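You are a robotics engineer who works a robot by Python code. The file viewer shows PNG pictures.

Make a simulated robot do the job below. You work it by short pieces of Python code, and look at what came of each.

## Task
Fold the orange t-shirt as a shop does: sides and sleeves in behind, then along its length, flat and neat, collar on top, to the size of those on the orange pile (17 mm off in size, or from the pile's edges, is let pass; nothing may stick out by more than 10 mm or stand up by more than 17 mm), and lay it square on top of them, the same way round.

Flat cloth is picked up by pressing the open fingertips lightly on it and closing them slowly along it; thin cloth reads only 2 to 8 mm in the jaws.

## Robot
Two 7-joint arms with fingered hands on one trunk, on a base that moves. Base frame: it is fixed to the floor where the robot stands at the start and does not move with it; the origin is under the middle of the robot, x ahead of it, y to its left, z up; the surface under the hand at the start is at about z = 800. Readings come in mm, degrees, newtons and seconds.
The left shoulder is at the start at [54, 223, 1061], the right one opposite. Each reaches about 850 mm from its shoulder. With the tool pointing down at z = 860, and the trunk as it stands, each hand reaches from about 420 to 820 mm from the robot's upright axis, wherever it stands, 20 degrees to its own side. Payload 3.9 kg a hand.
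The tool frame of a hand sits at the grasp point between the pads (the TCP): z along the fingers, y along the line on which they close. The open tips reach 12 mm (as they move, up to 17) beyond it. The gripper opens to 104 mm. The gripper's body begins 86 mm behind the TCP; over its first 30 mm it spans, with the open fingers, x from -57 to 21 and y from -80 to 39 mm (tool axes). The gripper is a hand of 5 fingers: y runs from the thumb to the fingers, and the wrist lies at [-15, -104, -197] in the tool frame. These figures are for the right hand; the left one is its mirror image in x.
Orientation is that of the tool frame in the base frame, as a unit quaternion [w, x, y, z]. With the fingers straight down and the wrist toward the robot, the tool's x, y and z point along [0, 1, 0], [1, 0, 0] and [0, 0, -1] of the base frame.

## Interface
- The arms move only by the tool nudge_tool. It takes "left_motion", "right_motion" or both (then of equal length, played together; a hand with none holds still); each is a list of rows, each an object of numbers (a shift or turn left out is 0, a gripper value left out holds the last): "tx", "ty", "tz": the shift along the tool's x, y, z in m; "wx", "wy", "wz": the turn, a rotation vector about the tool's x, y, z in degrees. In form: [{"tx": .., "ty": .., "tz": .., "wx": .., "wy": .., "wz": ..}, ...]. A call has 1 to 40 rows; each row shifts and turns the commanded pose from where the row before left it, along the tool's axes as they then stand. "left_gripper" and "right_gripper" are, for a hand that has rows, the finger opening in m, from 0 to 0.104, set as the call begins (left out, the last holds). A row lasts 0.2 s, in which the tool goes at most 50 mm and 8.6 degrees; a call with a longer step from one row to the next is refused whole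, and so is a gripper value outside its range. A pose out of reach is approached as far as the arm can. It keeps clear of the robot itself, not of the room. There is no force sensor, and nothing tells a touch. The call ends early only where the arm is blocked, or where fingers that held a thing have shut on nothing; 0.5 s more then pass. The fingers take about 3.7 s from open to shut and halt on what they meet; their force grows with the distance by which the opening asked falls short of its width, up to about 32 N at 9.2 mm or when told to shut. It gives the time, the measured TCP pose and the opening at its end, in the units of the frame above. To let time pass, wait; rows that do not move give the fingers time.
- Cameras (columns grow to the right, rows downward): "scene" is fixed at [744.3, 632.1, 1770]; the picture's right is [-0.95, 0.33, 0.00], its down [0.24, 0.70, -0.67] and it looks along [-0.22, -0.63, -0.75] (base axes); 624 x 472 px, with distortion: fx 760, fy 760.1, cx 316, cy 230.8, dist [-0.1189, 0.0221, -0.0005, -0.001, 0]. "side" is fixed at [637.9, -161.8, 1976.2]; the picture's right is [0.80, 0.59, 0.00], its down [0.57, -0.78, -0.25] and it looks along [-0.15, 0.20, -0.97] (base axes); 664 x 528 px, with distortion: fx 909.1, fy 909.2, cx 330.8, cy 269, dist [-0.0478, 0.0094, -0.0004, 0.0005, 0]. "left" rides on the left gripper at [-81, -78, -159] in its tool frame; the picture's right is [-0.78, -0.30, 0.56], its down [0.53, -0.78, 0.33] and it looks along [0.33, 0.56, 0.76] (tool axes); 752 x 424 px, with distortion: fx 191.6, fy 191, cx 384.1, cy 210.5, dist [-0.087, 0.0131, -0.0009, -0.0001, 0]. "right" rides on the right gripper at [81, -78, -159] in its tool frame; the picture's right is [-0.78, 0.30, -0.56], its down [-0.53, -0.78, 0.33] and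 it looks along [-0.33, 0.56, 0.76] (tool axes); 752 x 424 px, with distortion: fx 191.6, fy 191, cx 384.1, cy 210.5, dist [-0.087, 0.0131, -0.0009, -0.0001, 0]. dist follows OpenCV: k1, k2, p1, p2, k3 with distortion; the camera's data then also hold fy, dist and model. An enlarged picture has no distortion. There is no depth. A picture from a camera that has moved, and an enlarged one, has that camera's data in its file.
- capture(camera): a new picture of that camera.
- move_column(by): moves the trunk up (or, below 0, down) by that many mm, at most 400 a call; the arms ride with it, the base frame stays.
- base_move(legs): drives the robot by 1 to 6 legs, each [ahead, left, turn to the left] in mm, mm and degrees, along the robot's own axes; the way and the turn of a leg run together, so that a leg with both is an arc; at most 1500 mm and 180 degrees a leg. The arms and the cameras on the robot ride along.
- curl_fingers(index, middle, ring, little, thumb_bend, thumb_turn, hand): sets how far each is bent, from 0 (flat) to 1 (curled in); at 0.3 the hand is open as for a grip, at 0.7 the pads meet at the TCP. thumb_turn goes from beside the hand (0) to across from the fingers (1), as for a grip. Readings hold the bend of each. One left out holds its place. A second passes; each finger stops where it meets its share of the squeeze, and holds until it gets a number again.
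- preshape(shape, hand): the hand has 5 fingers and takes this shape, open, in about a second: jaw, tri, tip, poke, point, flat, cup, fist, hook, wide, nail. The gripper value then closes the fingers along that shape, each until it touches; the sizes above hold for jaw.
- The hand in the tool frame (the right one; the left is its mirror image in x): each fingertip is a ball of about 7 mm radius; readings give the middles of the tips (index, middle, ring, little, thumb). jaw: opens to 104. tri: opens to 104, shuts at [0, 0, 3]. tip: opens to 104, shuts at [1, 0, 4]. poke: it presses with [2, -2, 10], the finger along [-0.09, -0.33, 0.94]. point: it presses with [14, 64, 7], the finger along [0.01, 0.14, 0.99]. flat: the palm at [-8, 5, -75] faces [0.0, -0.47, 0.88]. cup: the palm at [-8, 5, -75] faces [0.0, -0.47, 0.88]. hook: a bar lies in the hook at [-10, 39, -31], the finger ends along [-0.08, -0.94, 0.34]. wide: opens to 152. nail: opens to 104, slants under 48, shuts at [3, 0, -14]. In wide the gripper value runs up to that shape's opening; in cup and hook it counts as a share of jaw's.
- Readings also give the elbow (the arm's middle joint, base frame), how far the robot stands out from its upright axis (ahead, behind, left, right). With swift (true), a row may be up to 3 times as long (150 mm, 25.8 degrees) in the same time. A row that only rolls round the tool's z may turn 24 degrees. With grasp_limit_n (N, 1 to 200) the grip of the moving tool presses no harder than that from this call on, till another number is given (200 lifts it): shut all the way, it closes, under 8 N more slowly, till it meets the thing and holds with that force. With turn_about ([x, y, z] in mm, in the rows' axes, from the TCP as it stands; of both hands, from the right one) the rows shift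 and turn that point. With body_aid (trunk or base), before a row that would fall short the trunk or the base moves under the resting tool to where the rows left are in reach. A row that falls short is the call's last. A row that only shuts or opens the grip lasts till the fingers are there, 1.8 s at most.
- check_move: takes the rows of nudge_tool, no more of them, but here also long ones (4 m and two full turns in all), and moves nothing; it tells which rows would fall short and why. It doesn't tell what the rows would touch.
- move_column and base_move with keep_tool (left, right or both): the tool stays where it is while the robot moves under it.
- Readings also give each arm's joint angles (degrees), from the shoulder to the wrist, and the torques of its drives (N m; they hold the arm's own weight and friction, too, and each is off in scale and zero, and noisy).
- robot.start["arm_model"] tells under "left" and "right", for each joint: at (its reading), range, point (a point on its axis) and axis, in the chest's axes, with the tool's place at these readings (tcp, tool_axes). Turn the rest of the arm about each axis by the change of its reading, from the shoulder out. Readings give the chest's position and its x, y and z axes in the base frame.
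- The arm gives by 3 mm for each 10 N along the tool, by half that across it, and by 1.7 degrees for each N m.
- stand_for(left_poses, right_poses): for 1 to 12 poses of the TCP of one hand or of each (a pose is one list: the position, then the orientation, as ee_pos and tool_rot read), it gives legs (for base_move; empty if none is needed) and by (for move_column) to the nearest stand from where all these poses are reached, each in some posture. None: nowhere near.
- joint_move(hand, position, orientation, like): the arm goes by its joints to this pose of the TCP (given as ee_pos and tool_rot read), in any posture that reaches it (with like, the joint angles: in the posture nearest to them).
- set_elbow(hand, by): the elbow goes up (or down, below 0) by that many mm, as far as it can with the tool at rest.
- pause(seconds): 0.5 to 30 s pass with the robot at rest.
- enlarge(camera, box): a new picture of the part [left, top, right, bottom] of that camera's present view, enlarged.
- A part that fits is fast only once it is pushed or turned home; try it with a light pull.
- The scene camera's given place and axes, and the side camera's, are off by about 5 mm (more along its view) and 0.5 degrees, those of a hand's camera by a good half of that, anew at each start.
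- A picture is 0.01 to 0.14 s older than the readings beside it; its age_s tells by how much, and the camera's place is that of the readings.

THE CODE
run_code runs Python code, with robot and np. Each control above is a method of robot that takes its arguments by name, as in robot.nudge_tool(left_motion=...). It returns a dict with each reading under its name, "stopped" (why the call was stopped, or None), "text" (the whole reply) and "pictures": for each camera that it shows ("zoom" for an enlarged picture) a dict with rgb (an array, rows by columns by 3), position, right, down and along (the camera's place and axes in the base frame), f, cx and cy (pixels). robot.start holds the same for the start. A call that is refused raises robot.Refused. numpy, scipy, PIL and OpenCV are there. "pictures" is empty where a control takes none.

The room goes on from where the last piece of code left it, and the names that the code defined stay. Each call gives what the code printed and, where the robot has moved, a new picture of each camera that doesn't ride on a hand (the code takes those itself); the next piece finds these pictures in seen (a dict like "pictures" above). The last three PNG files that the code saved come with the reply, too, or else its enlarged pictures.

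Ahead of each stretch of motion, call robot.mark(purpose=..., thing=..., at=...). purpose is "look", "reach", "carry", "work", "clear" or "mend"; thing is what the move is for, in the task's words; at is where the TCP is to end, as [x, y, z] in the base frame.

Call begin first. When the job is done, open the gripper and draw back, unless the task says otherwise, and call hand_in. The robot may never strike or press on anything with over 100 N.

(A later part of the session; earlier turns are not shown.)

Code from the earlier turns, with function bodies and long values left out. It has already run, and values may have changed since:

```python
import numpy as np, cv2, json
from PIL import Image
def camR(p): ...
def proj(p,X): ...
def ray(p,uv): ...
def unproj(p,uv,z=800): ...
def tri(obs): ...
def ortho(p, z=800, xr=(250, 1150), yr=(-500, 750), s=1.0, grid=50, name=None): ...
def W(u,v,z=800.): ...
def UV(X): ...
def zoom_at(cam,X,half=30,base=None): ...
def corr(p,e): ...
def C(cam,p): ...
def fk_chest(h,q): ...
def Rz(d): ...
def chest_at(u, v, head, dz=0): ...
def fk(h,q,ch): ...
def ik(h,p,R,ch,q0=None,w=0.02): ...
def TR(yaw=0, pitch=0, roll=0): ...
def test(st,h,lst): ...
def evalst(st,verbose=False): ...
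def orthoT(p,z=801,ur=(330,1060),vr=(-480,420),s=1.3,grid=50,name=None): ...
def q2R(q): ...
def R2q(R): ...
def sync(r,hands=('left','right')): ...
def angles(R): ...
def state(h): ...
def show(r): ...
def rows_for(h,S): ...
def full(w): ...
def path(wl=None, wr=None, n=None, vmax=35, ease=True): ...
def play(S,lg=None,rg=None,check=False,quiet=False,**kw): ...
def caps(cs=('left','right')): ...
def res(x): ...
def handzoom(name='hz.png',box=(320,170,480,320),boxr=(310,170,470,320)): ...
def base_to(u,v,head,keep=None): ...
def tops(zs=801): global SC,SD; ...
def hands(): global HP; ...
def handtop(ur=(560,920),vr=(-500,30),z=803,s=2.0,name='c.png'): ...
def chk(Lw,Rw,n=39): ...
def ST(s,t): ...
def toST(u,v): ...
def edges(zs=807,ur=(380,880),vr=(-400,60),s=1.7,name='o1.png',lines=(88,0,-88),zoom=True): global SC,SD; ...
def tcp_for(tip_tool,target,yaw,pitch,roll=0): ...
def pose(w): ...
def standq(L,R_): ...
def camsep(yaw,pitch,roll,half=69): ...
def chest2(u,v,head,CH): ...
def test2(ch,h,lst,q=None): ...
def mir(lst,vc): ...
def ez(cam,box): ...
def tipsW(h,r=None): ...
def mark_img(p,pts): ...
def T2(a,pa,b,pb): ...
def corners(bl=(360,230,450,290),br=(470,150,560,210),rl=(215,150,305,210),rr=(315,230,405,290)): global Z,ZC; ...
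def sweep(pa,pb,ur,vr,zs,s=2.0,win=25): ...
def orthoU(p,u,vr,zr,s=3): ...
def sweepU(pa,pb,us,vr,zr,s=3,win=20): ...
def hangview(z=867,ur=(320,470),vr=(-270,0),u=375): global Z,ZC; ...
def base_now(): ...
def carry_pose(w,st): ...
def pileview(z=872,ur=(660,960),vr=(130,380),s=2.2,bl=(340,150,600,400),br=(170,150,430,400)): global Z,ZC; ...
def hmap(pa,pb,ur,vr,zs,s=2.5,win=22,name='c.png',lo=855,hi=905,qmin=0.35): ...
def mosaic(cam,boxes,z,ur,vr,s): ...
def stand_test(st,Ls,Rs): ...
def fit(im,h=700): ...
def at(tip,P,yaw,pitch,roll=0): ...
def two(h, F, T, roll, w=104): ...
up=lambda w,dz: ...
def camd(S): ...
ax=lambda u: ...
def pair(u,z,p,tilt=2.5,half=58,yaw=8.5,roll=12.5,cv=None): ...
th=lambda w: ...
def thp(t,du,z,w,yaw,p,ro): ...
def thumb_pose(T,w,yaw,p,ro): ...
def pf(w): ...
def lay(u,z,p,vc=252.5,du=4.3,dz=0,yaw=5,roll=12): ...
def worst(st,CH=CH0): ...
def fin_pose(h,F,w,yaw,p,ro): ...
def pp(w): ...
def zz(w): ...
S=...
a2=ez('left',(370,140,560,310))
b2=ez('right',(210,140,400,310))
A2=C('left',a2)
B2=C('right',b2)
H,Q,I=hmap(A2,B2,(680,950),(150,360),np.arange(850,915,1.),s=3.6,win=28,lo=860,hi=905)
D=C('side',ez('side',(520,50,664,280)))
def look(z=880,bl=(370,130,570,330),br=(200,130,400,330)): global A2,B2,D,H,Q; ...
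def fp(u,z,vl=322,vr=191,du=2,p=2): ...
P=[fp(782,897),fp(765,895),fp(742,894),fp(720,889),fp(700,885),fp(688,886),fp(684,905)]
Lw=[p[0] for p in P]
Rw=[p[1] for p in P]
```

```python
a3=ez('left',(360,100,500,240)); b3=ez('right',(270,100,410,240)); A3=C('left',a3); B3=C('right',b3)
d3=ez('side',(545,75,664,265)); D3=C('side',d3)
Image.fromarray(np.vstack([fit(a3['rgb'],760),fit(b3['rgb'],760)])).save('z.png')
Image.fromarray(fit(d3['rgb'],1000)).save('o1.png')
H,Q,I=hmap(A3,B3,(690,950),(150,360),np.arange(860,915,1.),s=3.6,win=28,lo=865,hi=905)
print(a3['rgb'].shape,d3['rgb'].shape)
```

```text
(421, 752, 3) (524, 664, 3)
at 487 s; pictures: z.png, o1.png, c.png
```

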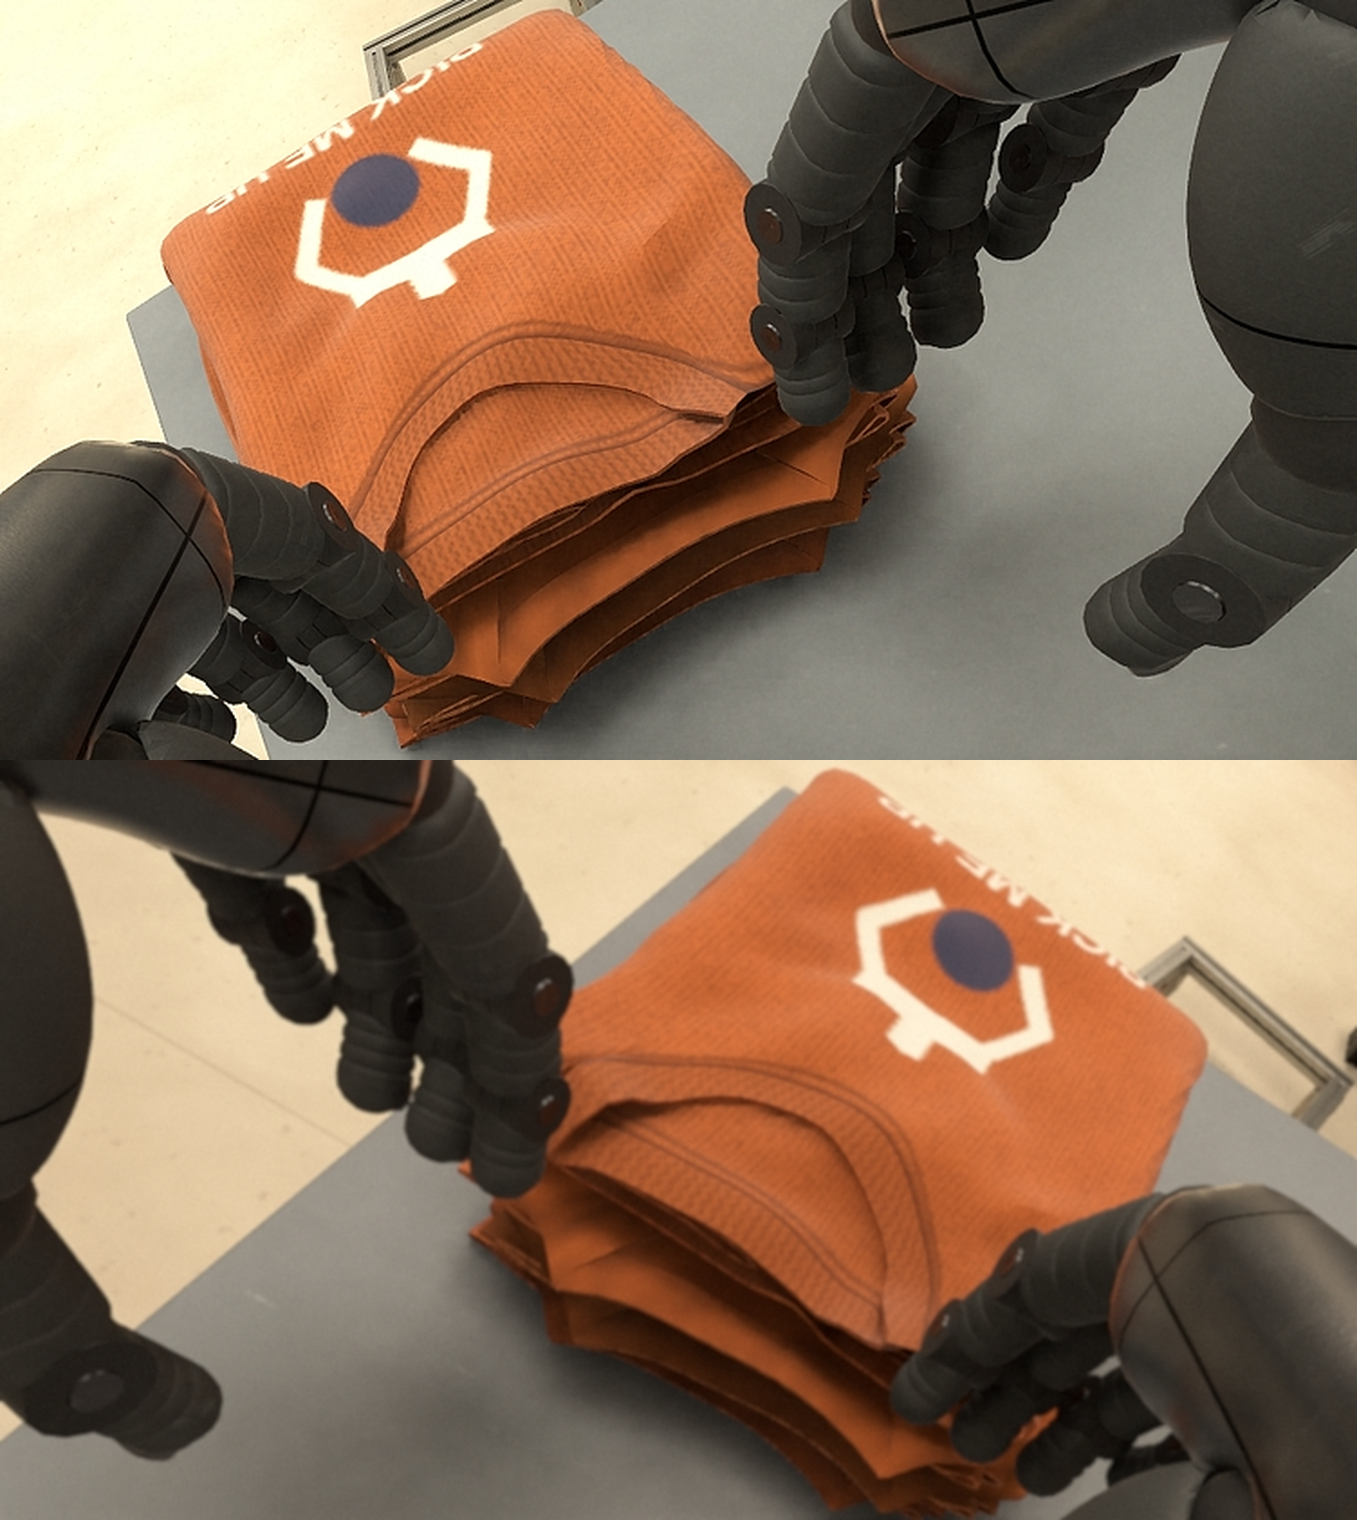

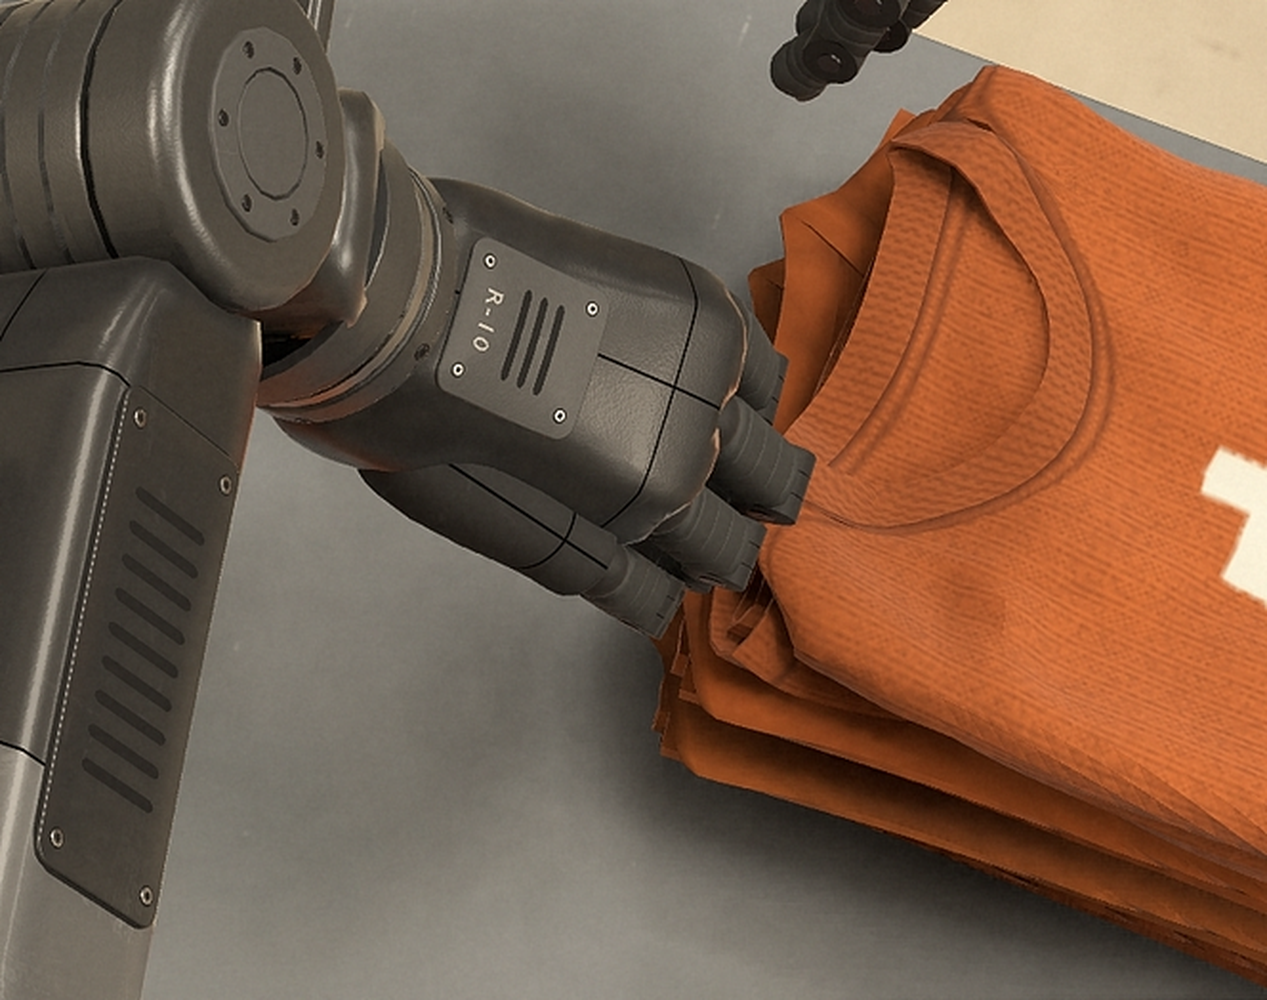

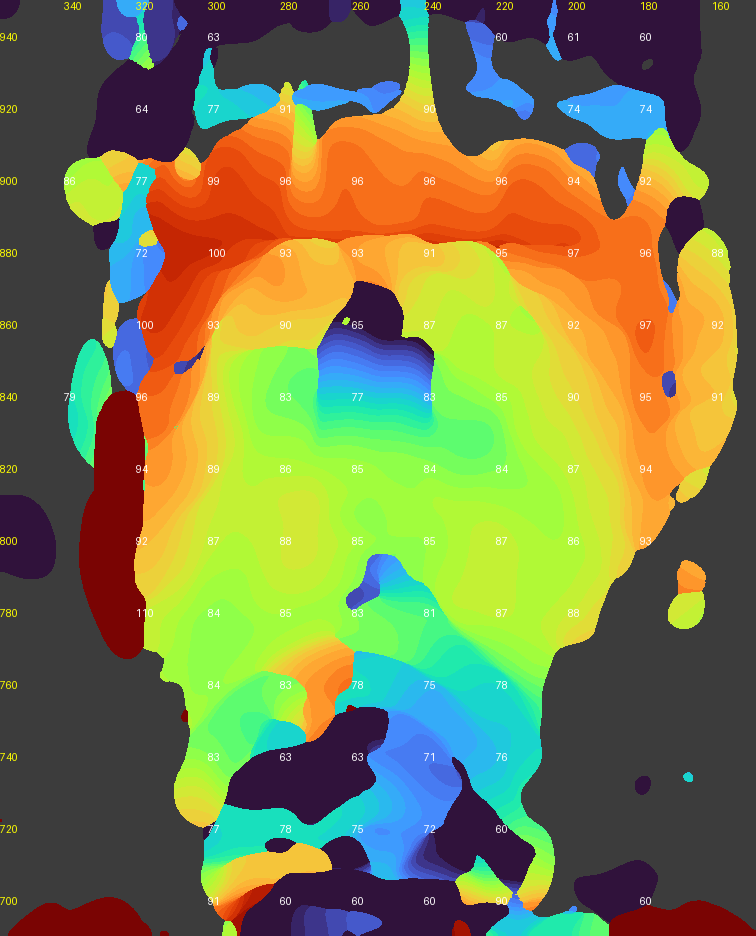

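```python
Lh=two('left',(895,318,945),(780,322,952),-12); Rh=two('right',(890,187,945),(775,184,952),12)
print(Lh,Rh)
Lw=[(690,314,945,-4,1,-13),Lh]; Rw=[(690,196,945,4,1,13),Rh]
print(camd(path(Lw,Rw)))
robot.mark(purpose='work',thing='folded orange t-shirt, pat flat',at=W(830,190,885).tolist())
if chk(Lw,Rw,n=12) and camd(path(Lw,Rw)).min()>43:
    r=play(path(Lw,Rw,vmax=25),lg=100,rg=100)
    a3=ez('left',(370,170,620,400)); b3=ez('right',(150,170,400,400)); A3=C('left',a3); B3=C('right',b3)
    Image.fromarray(np.vstack([fit(a3['rgb'],700),fit(b3['rgb'],700)])).save('z.png')
    H,Q,I=hmap(A3,B3,(690,950),(150,360),np.arange(845,915,1.),s=3.6,win=24,lo=865,hi=905)
    Image.fromarray(np.hstack([np.array(orthoT(p,z=880,ur=(670,960),vr=(130,370),s=3.4,grid=20)) for p in (A3,B3)])).save('o1.png')
```

```text
(834.9, 315.4, 952.8, -7.0, -1.6, -12) (829.9, 190.1, 952.8, 6.5, -1.6, 12)
[49. 46. 43. 43. 43. 45. 48. 50. 51.]
every row is in reach
at 487 s; pictures: scene, side
```

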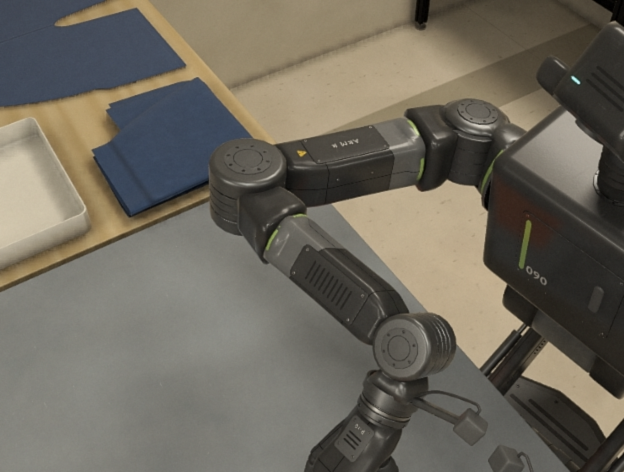

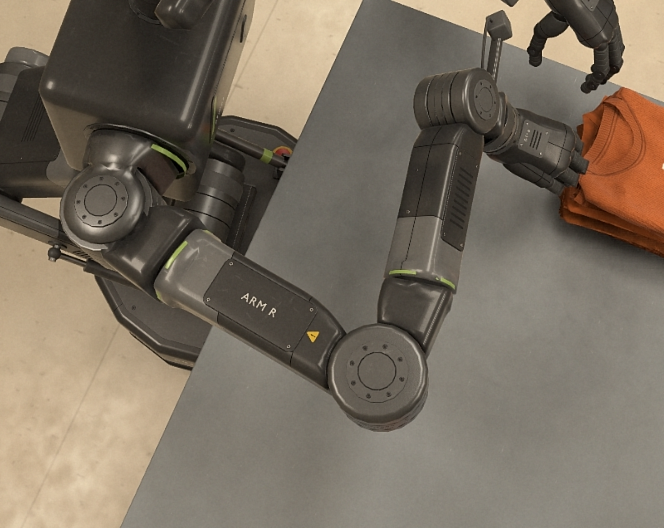

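```python
Lh=two('left',(895,318,945),(780,322,952),-13); Rh=two('right',(890,187,945),(775,184,952),13)
Lw=[(690,316,945,-6,1,-14),Lh]; Rw=[(690,194,945,6,1,14),Rh]
print(camd(path(Lw,Rw)))
assert chk(Lw,Rw,n=12)
r=play(path(Lw,Rw,vmax=25),lg=100,rg=100)
a3=ez('left',(370,170,620,400)); b3=ez('right',(150,170,400,400)); A3=C('left',a3); B3=C('right',b3)
Image.fromarray(np.vstack([fit(a3['rgb'],700),fit(b3['rgb'],700)])).save('z.png')
H,Q,I=hmap(A3,B3,(690,950),(150,360),np.arange(845,915,1.),s=3.6,win=24,lo=865,hi=905)
Image.fromarray(np.hstack([np.array(orthoT(p,z=880,ur=(670,960),vr=(130,370),s=3.4,grid=20)) for p in (A3,B3)])).save('o1.png')
```

```text
[51. 54. 59. 60. 61. 61. 59. 58. 57.]
every row is in reach
t 490.3 stopped None
left uv [835.1 313.8 954. ] ang [ -7.1  -1.5 -12.9] dcmd [ 0.2 -1.7  1.1] w 96.4
   q [ 86.9  20.2 -44.3  62.8  59.2 -81.8  18.9] tq [17.82, 0.05, 4.54, 4.39, -0.05, 0.82, 0.2] elb [ 482.8  465.  1010. ]
   tips [[-6.3, 54.8, 3.6], [10.9, 55.9, 4.4], [26.5, 57.4, -0.5], [41.8, 52.5, -16.9], [0.0, -57.1, 1.8]] bend [0.33, 0.32, 0.32, 0.35, 0.34, 0.98]
right uv [829.5 188.9 953.6] ang [ 6.6 -1.3 13.1] dcmd [-0.5 -1.2  0.7] w 95.7
   q [ 105.9   15.1  -85.5   69.3 -110.3   69.  -116.5] tq [11.87, 0.47, 6.22, -0.21, -0.73, -0.66, -0.01] elb [ 579.3 -140.  1102. ]
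   tips [[6.6, 53.8, 4.4], [-10.6, 56.9, 4.3], [-28.1, 57.1, 0.7], [-42.9, 56.2, -19.7], [-0.4, -56.8, 2.2]] bend [0.33, 0.32, 0.31, 0.31, 0.35, 0.98]
at 490 s; pictures: scene, side, z.png, c.png, o1.png
```

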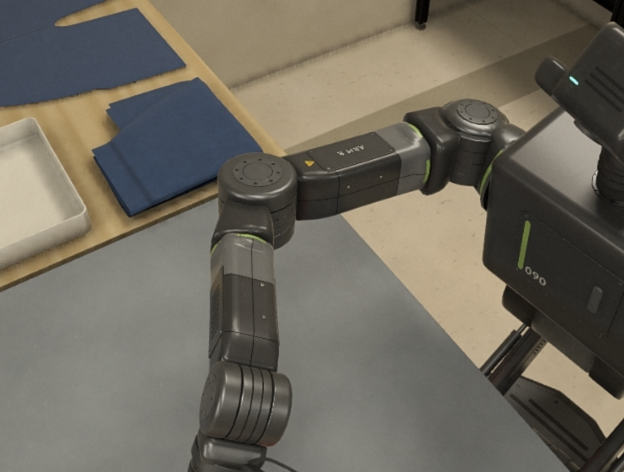

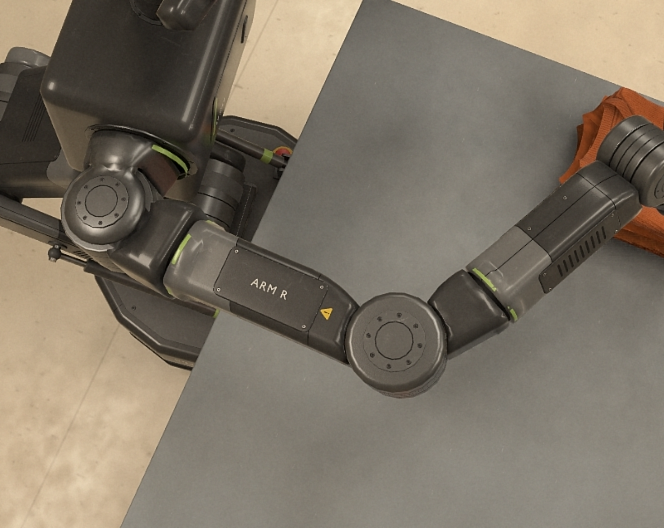

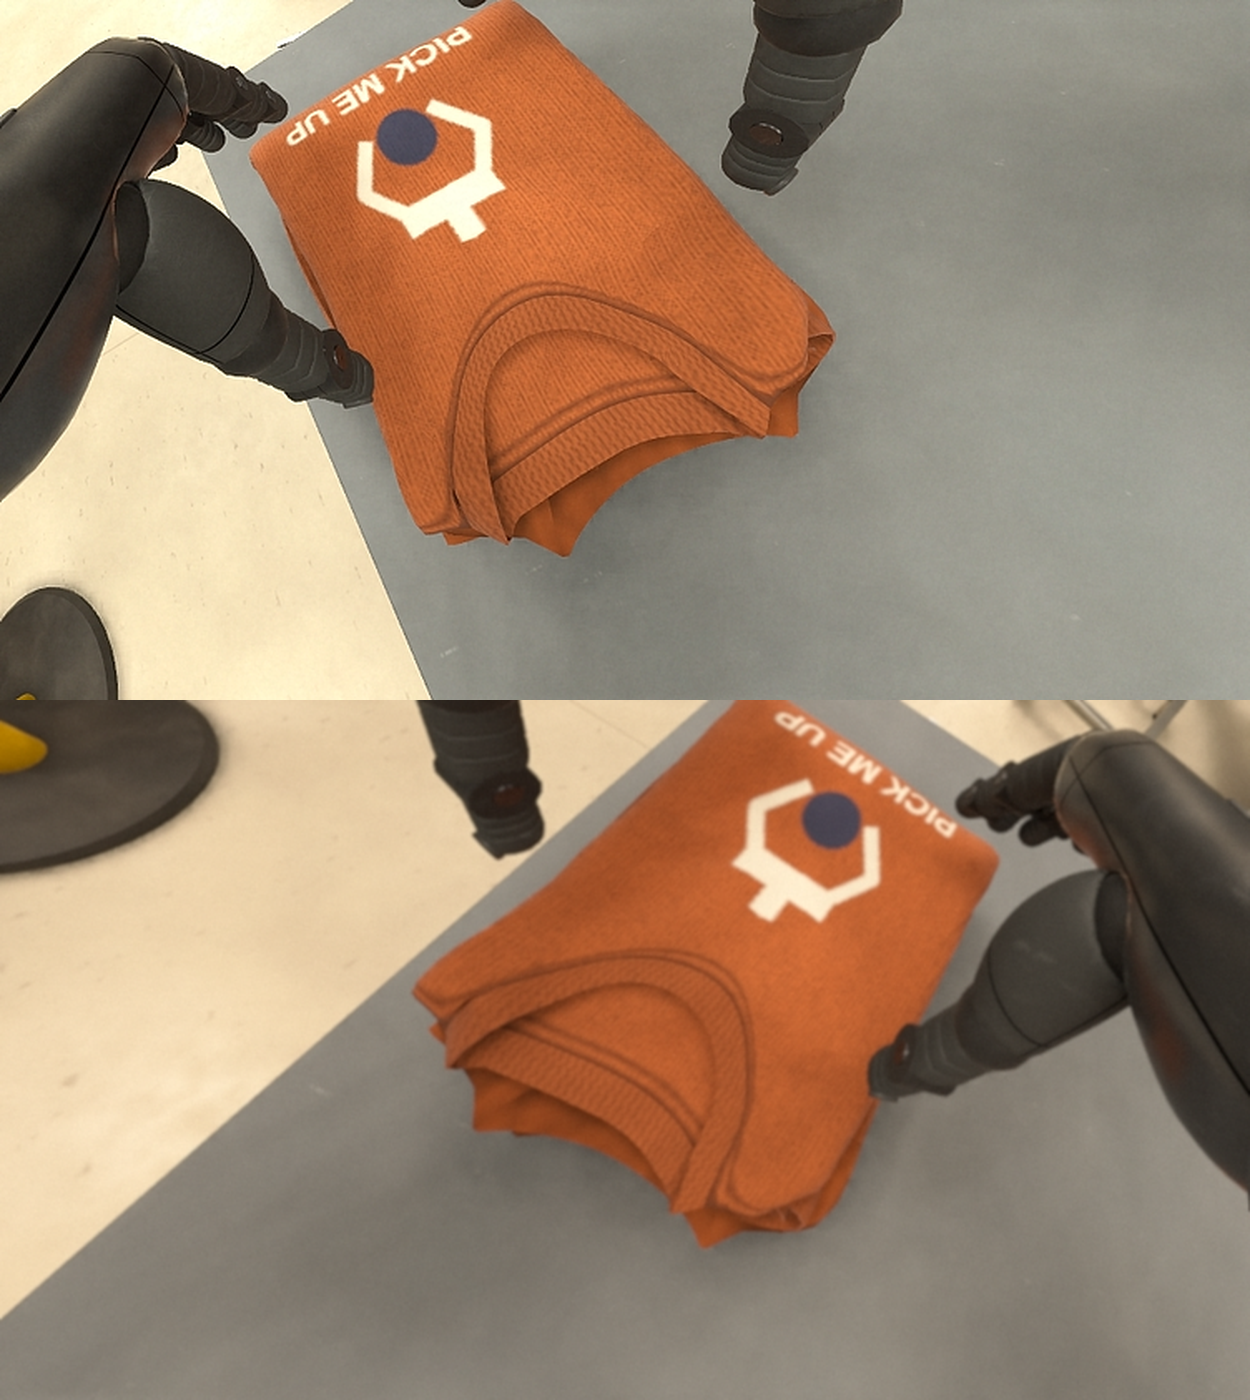

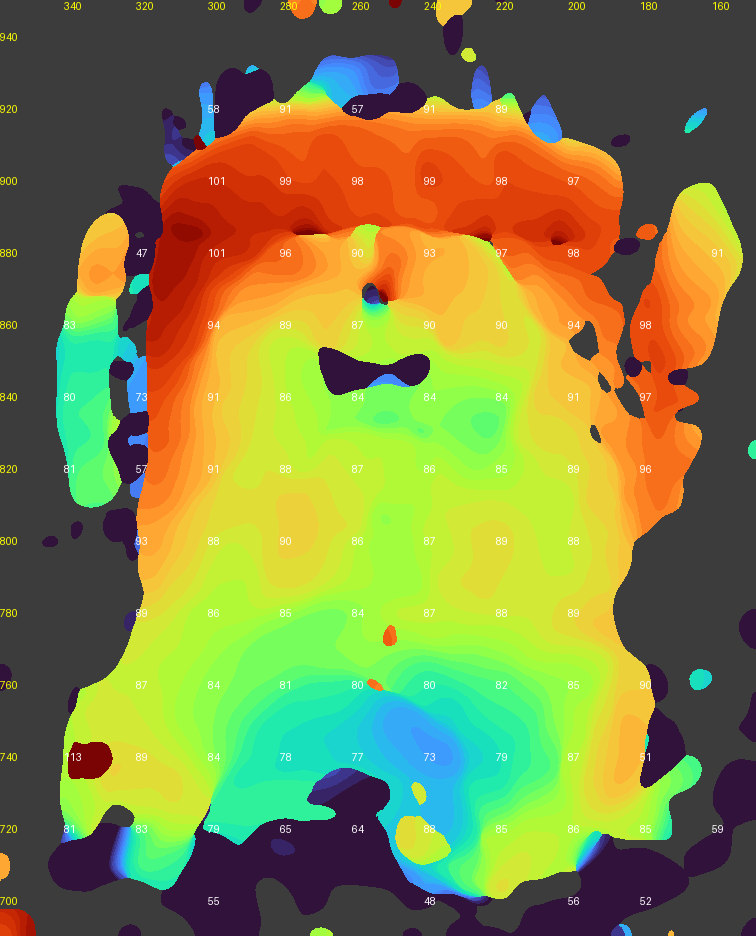

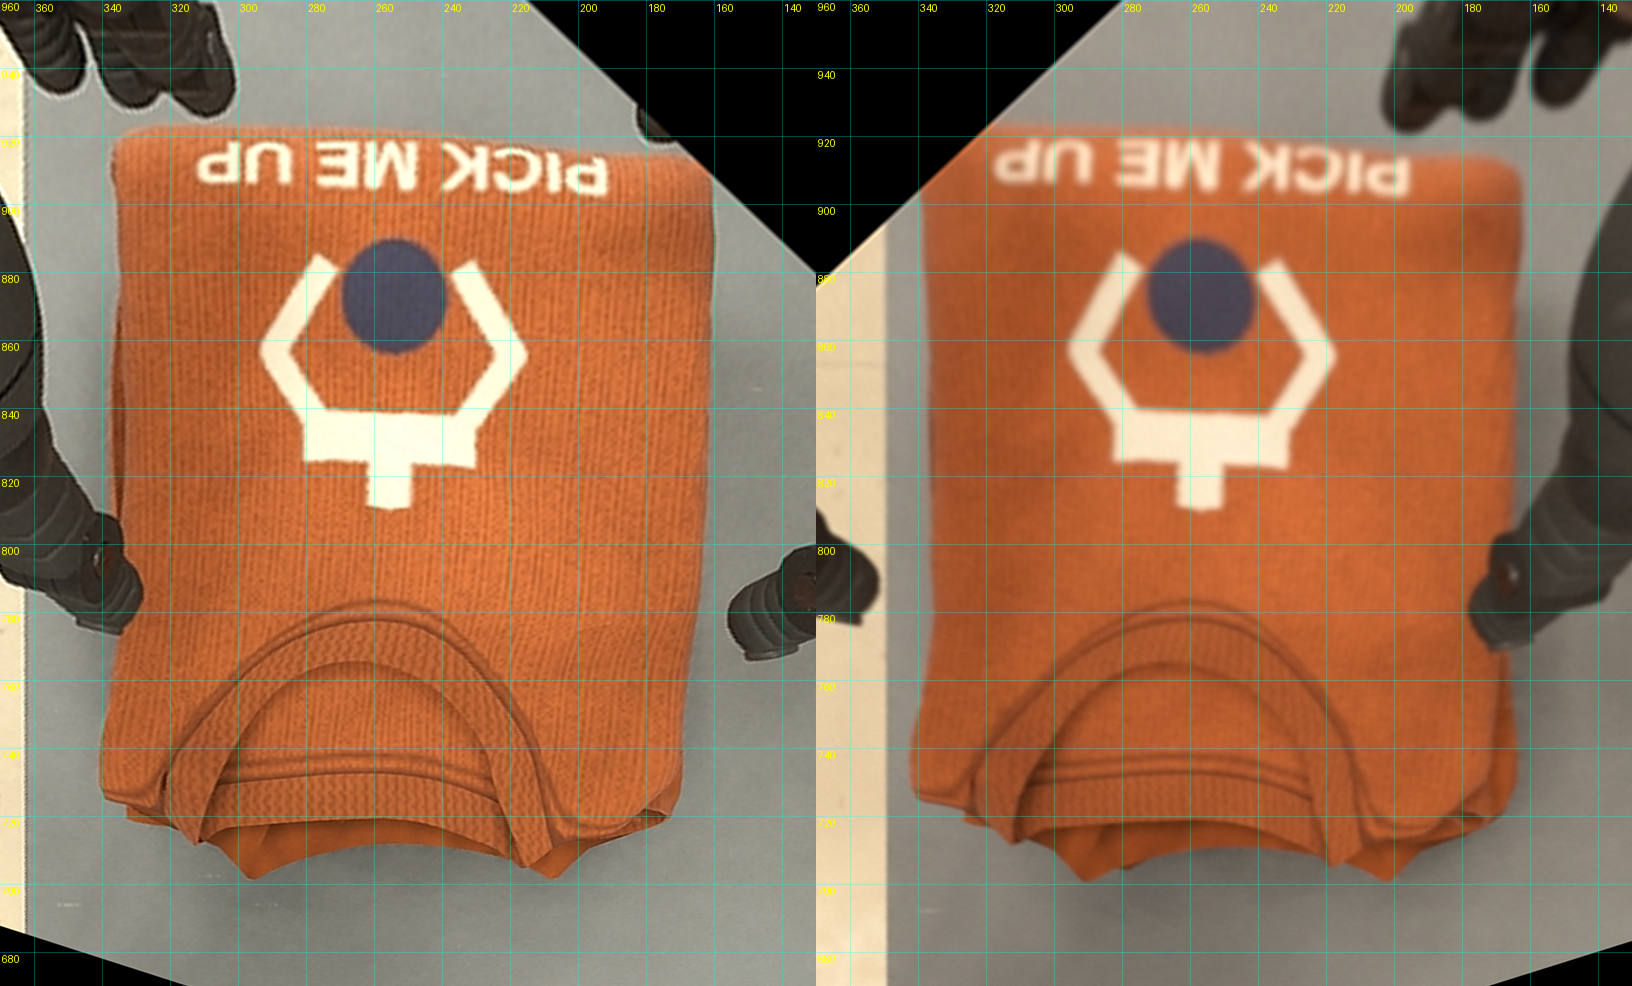

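```python
k=700/a3['rgb'].shape[0]
def tt(nm,pa,pb): print(nm,T2(A3,np.array(pa)/k,B3,(np.array(pb)-[0,700])/k))
tt('my neck L',(502,543),(451,1068)); tt('my neck R',(765,437),(676,1214))
tt('pile neck L',(567,556),(474,1130)); tt('pile neck R',(798,436),(706,1248))
tt('shoulder L',(420,529),(413,990)); tt('dot',(407,137),(831,820))
tt('text L',(289,141),(776,716)); tt('text R',(470,36),(952,836))
Tl=thumb_pose((742,324,880),70,-6,20,-10); Tr=thumb_pose((740,190,880),70,6,20,10)
Tl2=thumb_pose((731,322,880),70,-6,20,-10); Tr2=thumb_pose((733,188,880),70,6,20,10)
Lw=[up(Tl,35),Tl,Tl2]; Rw=[up(Tr,35),Tr,Tr2]
print(Tl,Tr,camd(path(Lw,Rw))); chk(Lw,Rw,n=16)
```

```text
my neck L (array([709.7, 316.1, 865.7]), array([0.1, 0.1]), array([ 0.1, -0.1]))
my neck R (array([705.8, 216.5, 883.8]), array([-0.5, -0.6]), array([-0.4,  0.6]))
pile neck L (array([695.6, 297.4, 855.4]), array([0.1, 0.2]), array([ 0.1, -0.1]))
pile neck R (array([694.4, 197.9, 849.1]), array([-0.6, -0.6]), array([-0.5,  0.7]))
shoulder L (array([726.6, 340. , 880.7]), array([0.5, 1.3]), array([ 1.2, -0.9]))
dot (array([866.3, 255.1, 892.2]), array([0., 0.]), array([ 0., -0.]))
text L (array([894.7, 307.9, 904.1]), array([0.2, 0.4]), array([ 0.3, -0.4]))
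text R (array([897.3, 196.2, 891.5]), array([-0.1, -0.3]), array([-0.2,  0.2]))
(780.8, 320.4, 897.3, -6, 20, -10) (778.8, 193.6, 897.3, 6, 20, 10) [57. 56. 54. 52. 51. 51. 51. 51.]
every row is in reach
at 490 s; pictures: scene, side
```

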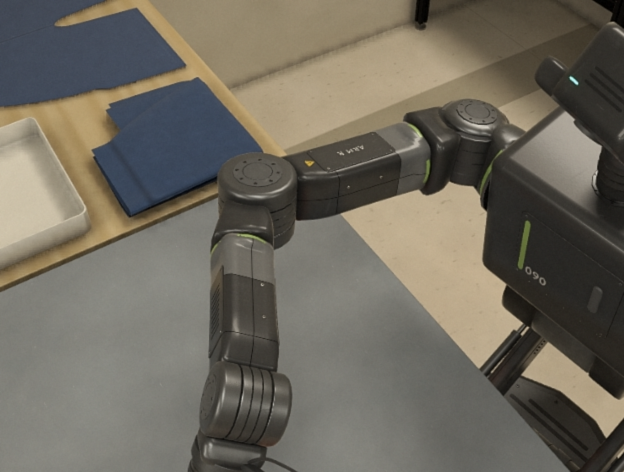

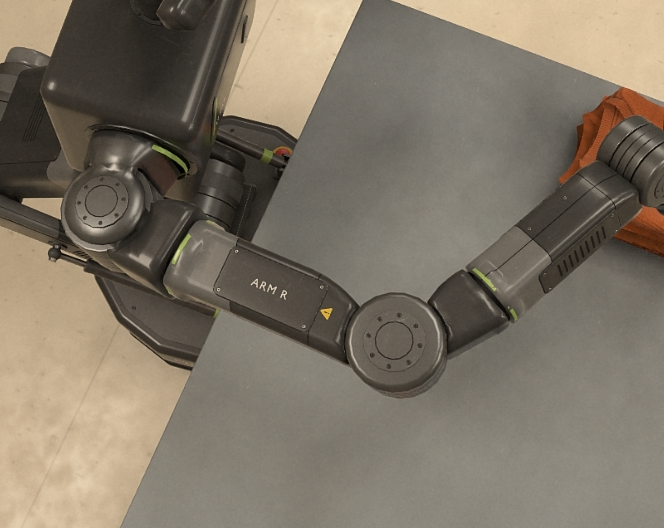

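```python
robot.mark(purpose='work',thing='orange t-shirt shoulders',at=W(*Tr2[:3]).tolist())
r=play(path(Lw[:2],Rw[:2],n=10),lg=70,rg=70)
print(UV(tipsW('left'))[4],UV(tipsW('right'))[4])
def view(z=885,bl=(370,120,620,340),br=(150,120,400,340),hm=False):
    global A3,B3,a3,b3,H,Q
    a3=ez('left',bl); b3=ez('right',br); A3=C('left',a3); B3=C('right',b3)
    Image.fromarray(np.vstack([fit(a3['rgb'],600),fit(b3['rgb'],600)])).save('z.png')
    if hm: H,Q,I=hmap(A3,B3,(680,950),(150,360),np.arange(845,915,1.),s=3.6,win=24,lo=865,hi=905)
    I=np.hstack([np.array(orthoT(p,z=z,ur=(670,960),vr=(130,370),s=3.4,grid=20)) for p in (A3,B3)]); Image.fromarray(I).save('o1.png'); return I
I0=view()
Image.fromarray(I0).save('c.png')
r=play(path([Tl2],[Tr2],n=4))
print(UV(tipsW('left'))[4],UV(tipsW('right'))[4])
I1=view()
```

```text
t 492.9 stopped None
left uv [780.9 318.9 898.2] ang [ -6.   19.8 -10.2] dcmd [ 0.1 -1.5  0.9] w 71.0
   q [ 63.9  36.8 -42.7 100.4  43.3 -62.5  33.8] tq [14.16, 1.08, 5.59, 3.58, -0.3, 0.75, 0.06] elb [393.3 538.4 917. ]
   tips [[-6.5, 41.6, 3.2], [11.2, 42.0, 3.7], [26.7, 42.1, 0.0], [42.5, 44.3, -12.7], [-0.2, -41.9, 2.9]] bend [0.43, 0.43, 0.43, 0.43, 0.43, 0.99]
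right uv [778.3 192.8 897.9] ang [ 6.  20.  10.1] dcmd [-0.5 -0.8  0.6] w 70.6
   q [ 102.1   20.9  -96.9   99.1 -146.    70.2  -84. ] tq [10.41, -0.19, 6.7, -0.76, -0.93, -0.26, -0.13] elb [ 577.8 -172.5 1076. ]
   tips [[5.3, 43.6, 3.9], [-10.6, 42.1, 4.2], [-28.0, 43.4, 1.2], [-42.2, 40.6, -11.8], [1.0, -43.0, 3.2]] bend [0.43, 0.43, 0.43, 0.45, 0.43, 0.99]
[742.5 322.2 881.3] [739.  190.2 880.4]
t 494.2 stopped None
left uv [769.9 316.6 897.6] ang [ -6.   19.8 -10.2] dcmd [ 0.1 -1.8  0.3] w 69.3
   q [ 62.9  37.7 -42.4 103.2  42.7 -63.4  35.2] tq [12.91, 2.43, 5.94, 4.1, -0.31, 0.75, 0.17] elb [388.  541.7 915. ]
   tips [[-6.5, 41.6, 3.2], [11.2, 42.0, 3.7], [26.7, 42.1, 0.0], [42.5, 44.3, -12.7], [0.2, -42.8, 2.5]] bend [0.43, 0.43, 0.43, 0.43, 0.44, 0.99]
right uv [771.9 190.5 897.7] ang [ 5.9 20.  10.1] dcmd [ 0.1 -1.1  0.4] w 68.3
   q [ 102.1   21.4  -96.9  100.9 -146.2   71.3  -83.3] tq [10.4, -0.47, 6.62, 0.25, -1.02, -0.05, -0.03] elb [ 577.2 -175.4 1076. ]
   tips [[5.3, 43.6, 3.9], [-10.6, 42.1, 4.2], [-28.0, 43.4, 1.2], [-42.2, 40.6, -11.8], [0.3, -43.3, 2.3]] bend [0.43, 0.43, 0.43, 0.45, 0.44, 0.99]
[730.7 320.4 880.7] [732.1 187.1 880.8]
at 495 s; pictures: scene, side, c.png, z.png, o1.png
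```

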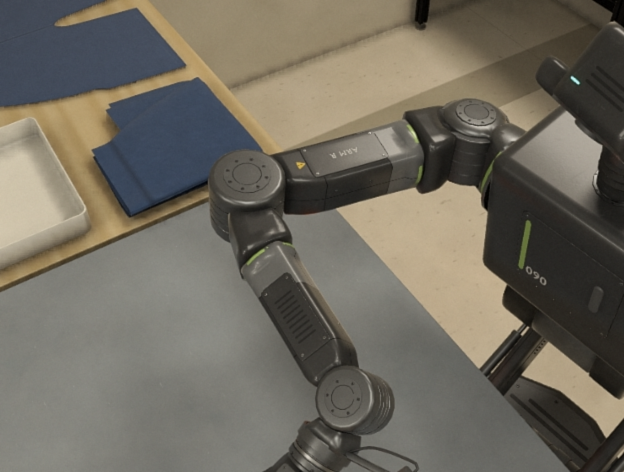

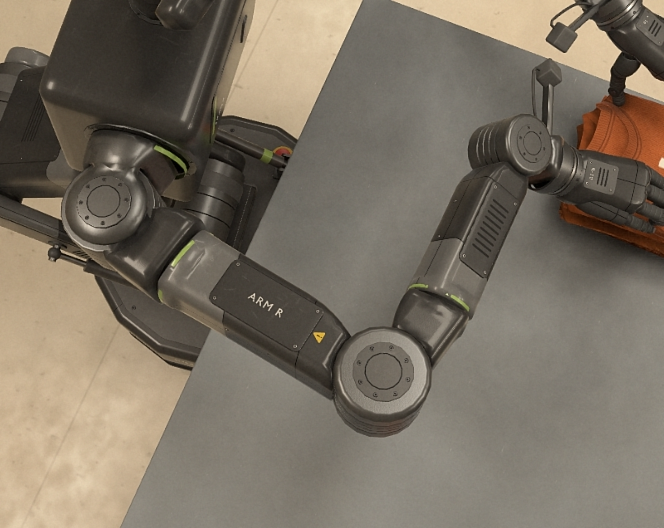

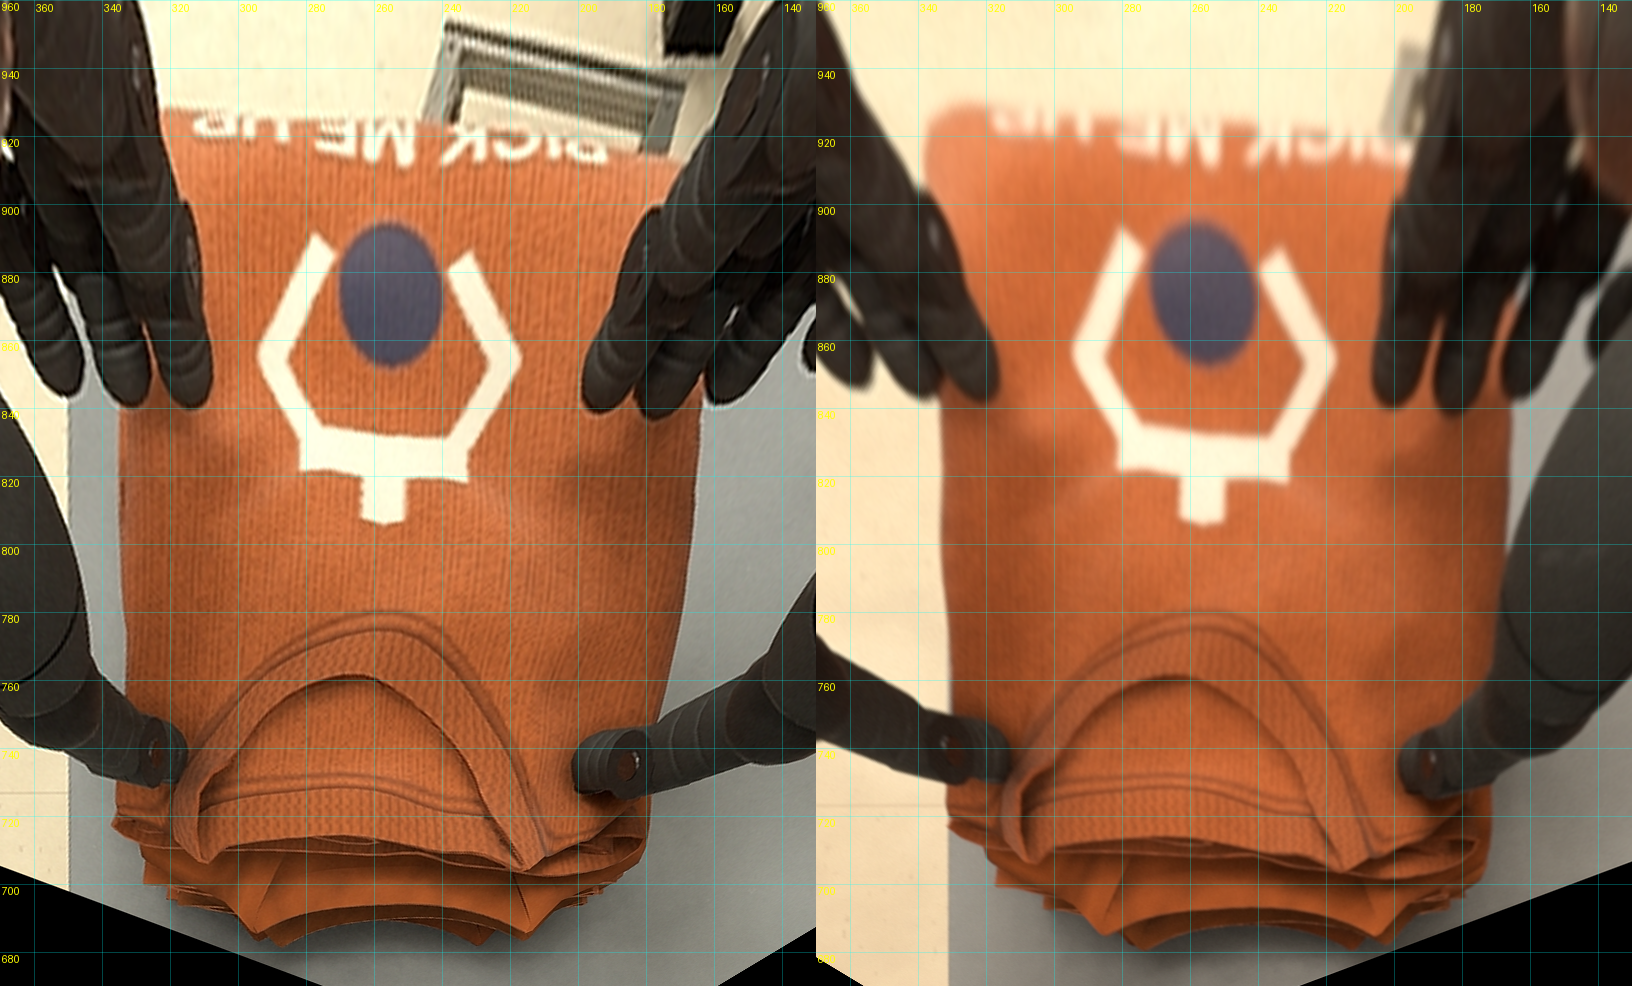

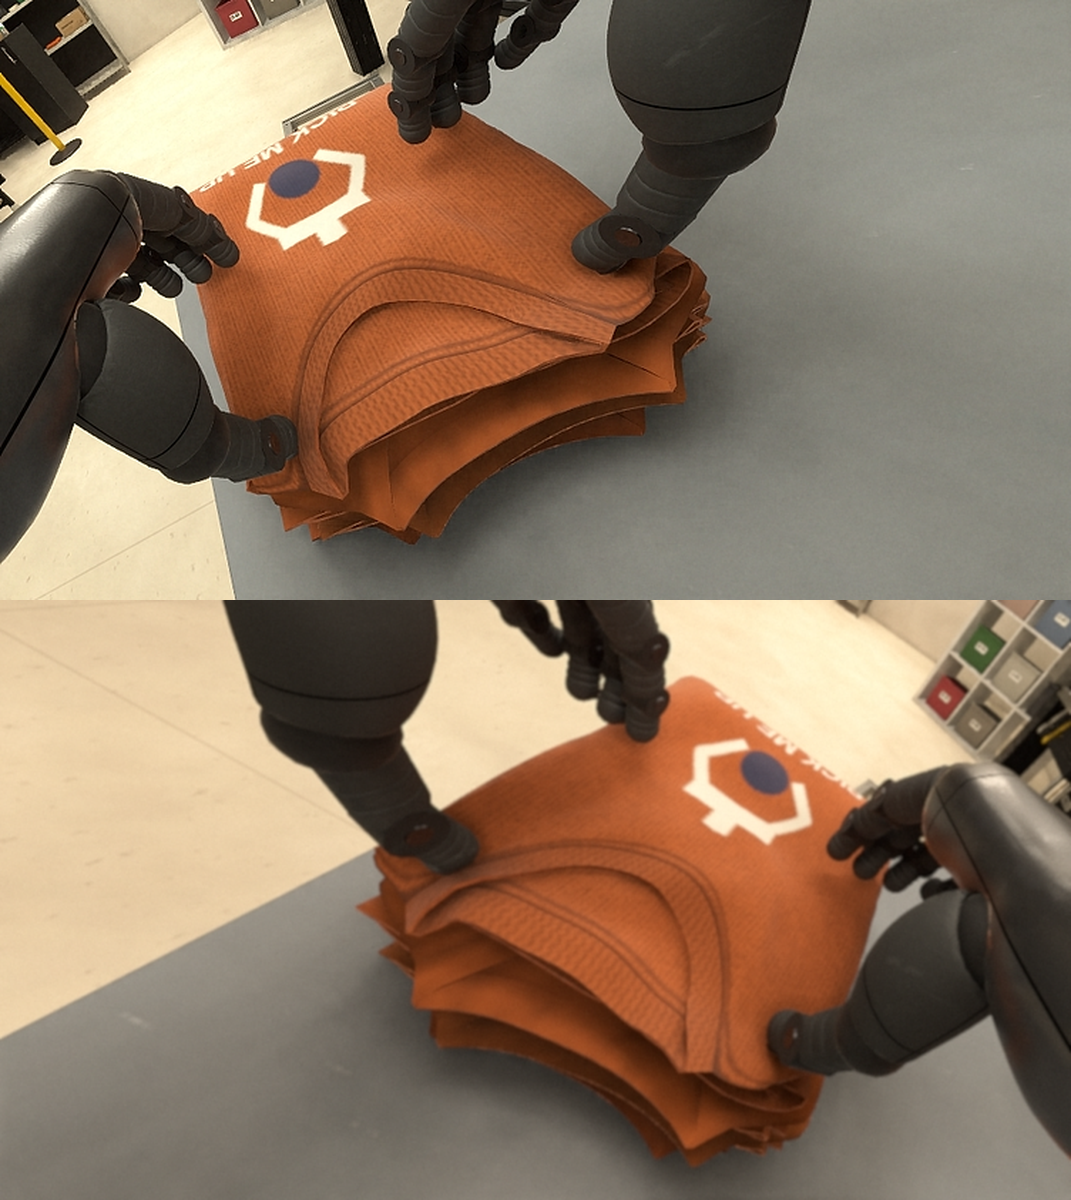

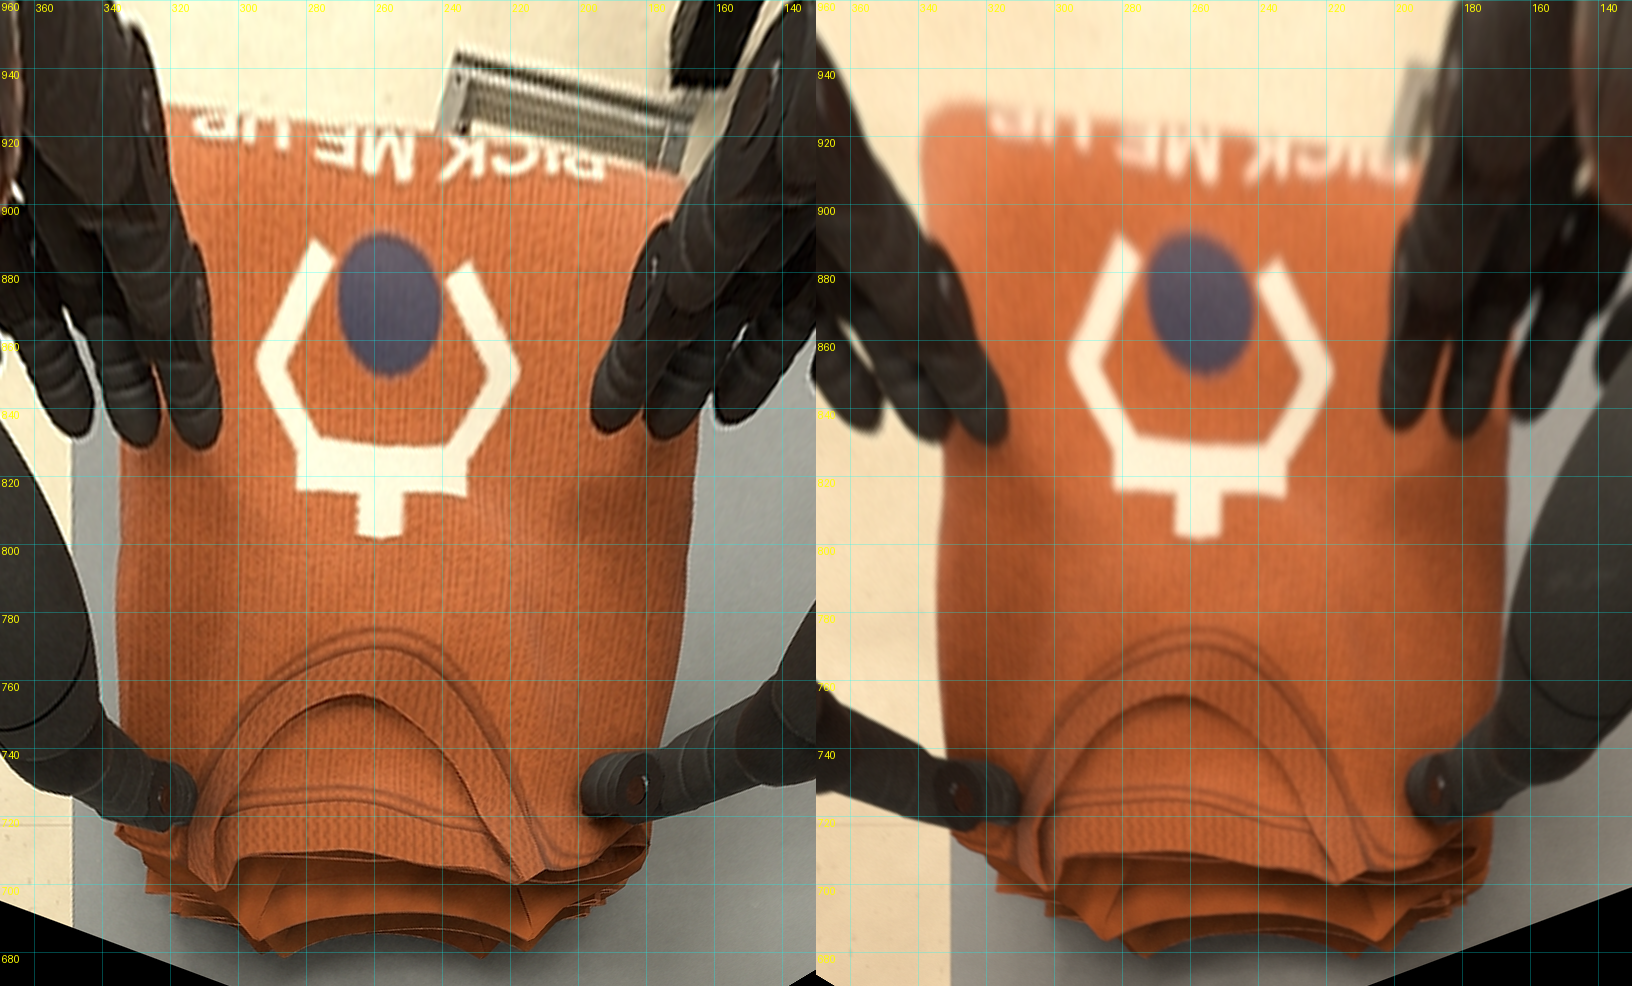

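```python
print(state('left'), state('right'))
print(Tl2, Tr2)
view(z=880,bl=(370,170,620,400),br=(150,170,400,400),hm=True)
```

```text
[769.8 318.4 897.3  -6.   20.  -10. ] [771.8 191.6 897.3   6.   20.   10. ]
(769.8, 318.4, 897.3, -6, 20, -10) (771.8, 191.6, 897.3, 6, 20, 10)
at 495 s; pictures: z.png, c.png, o1.png
```

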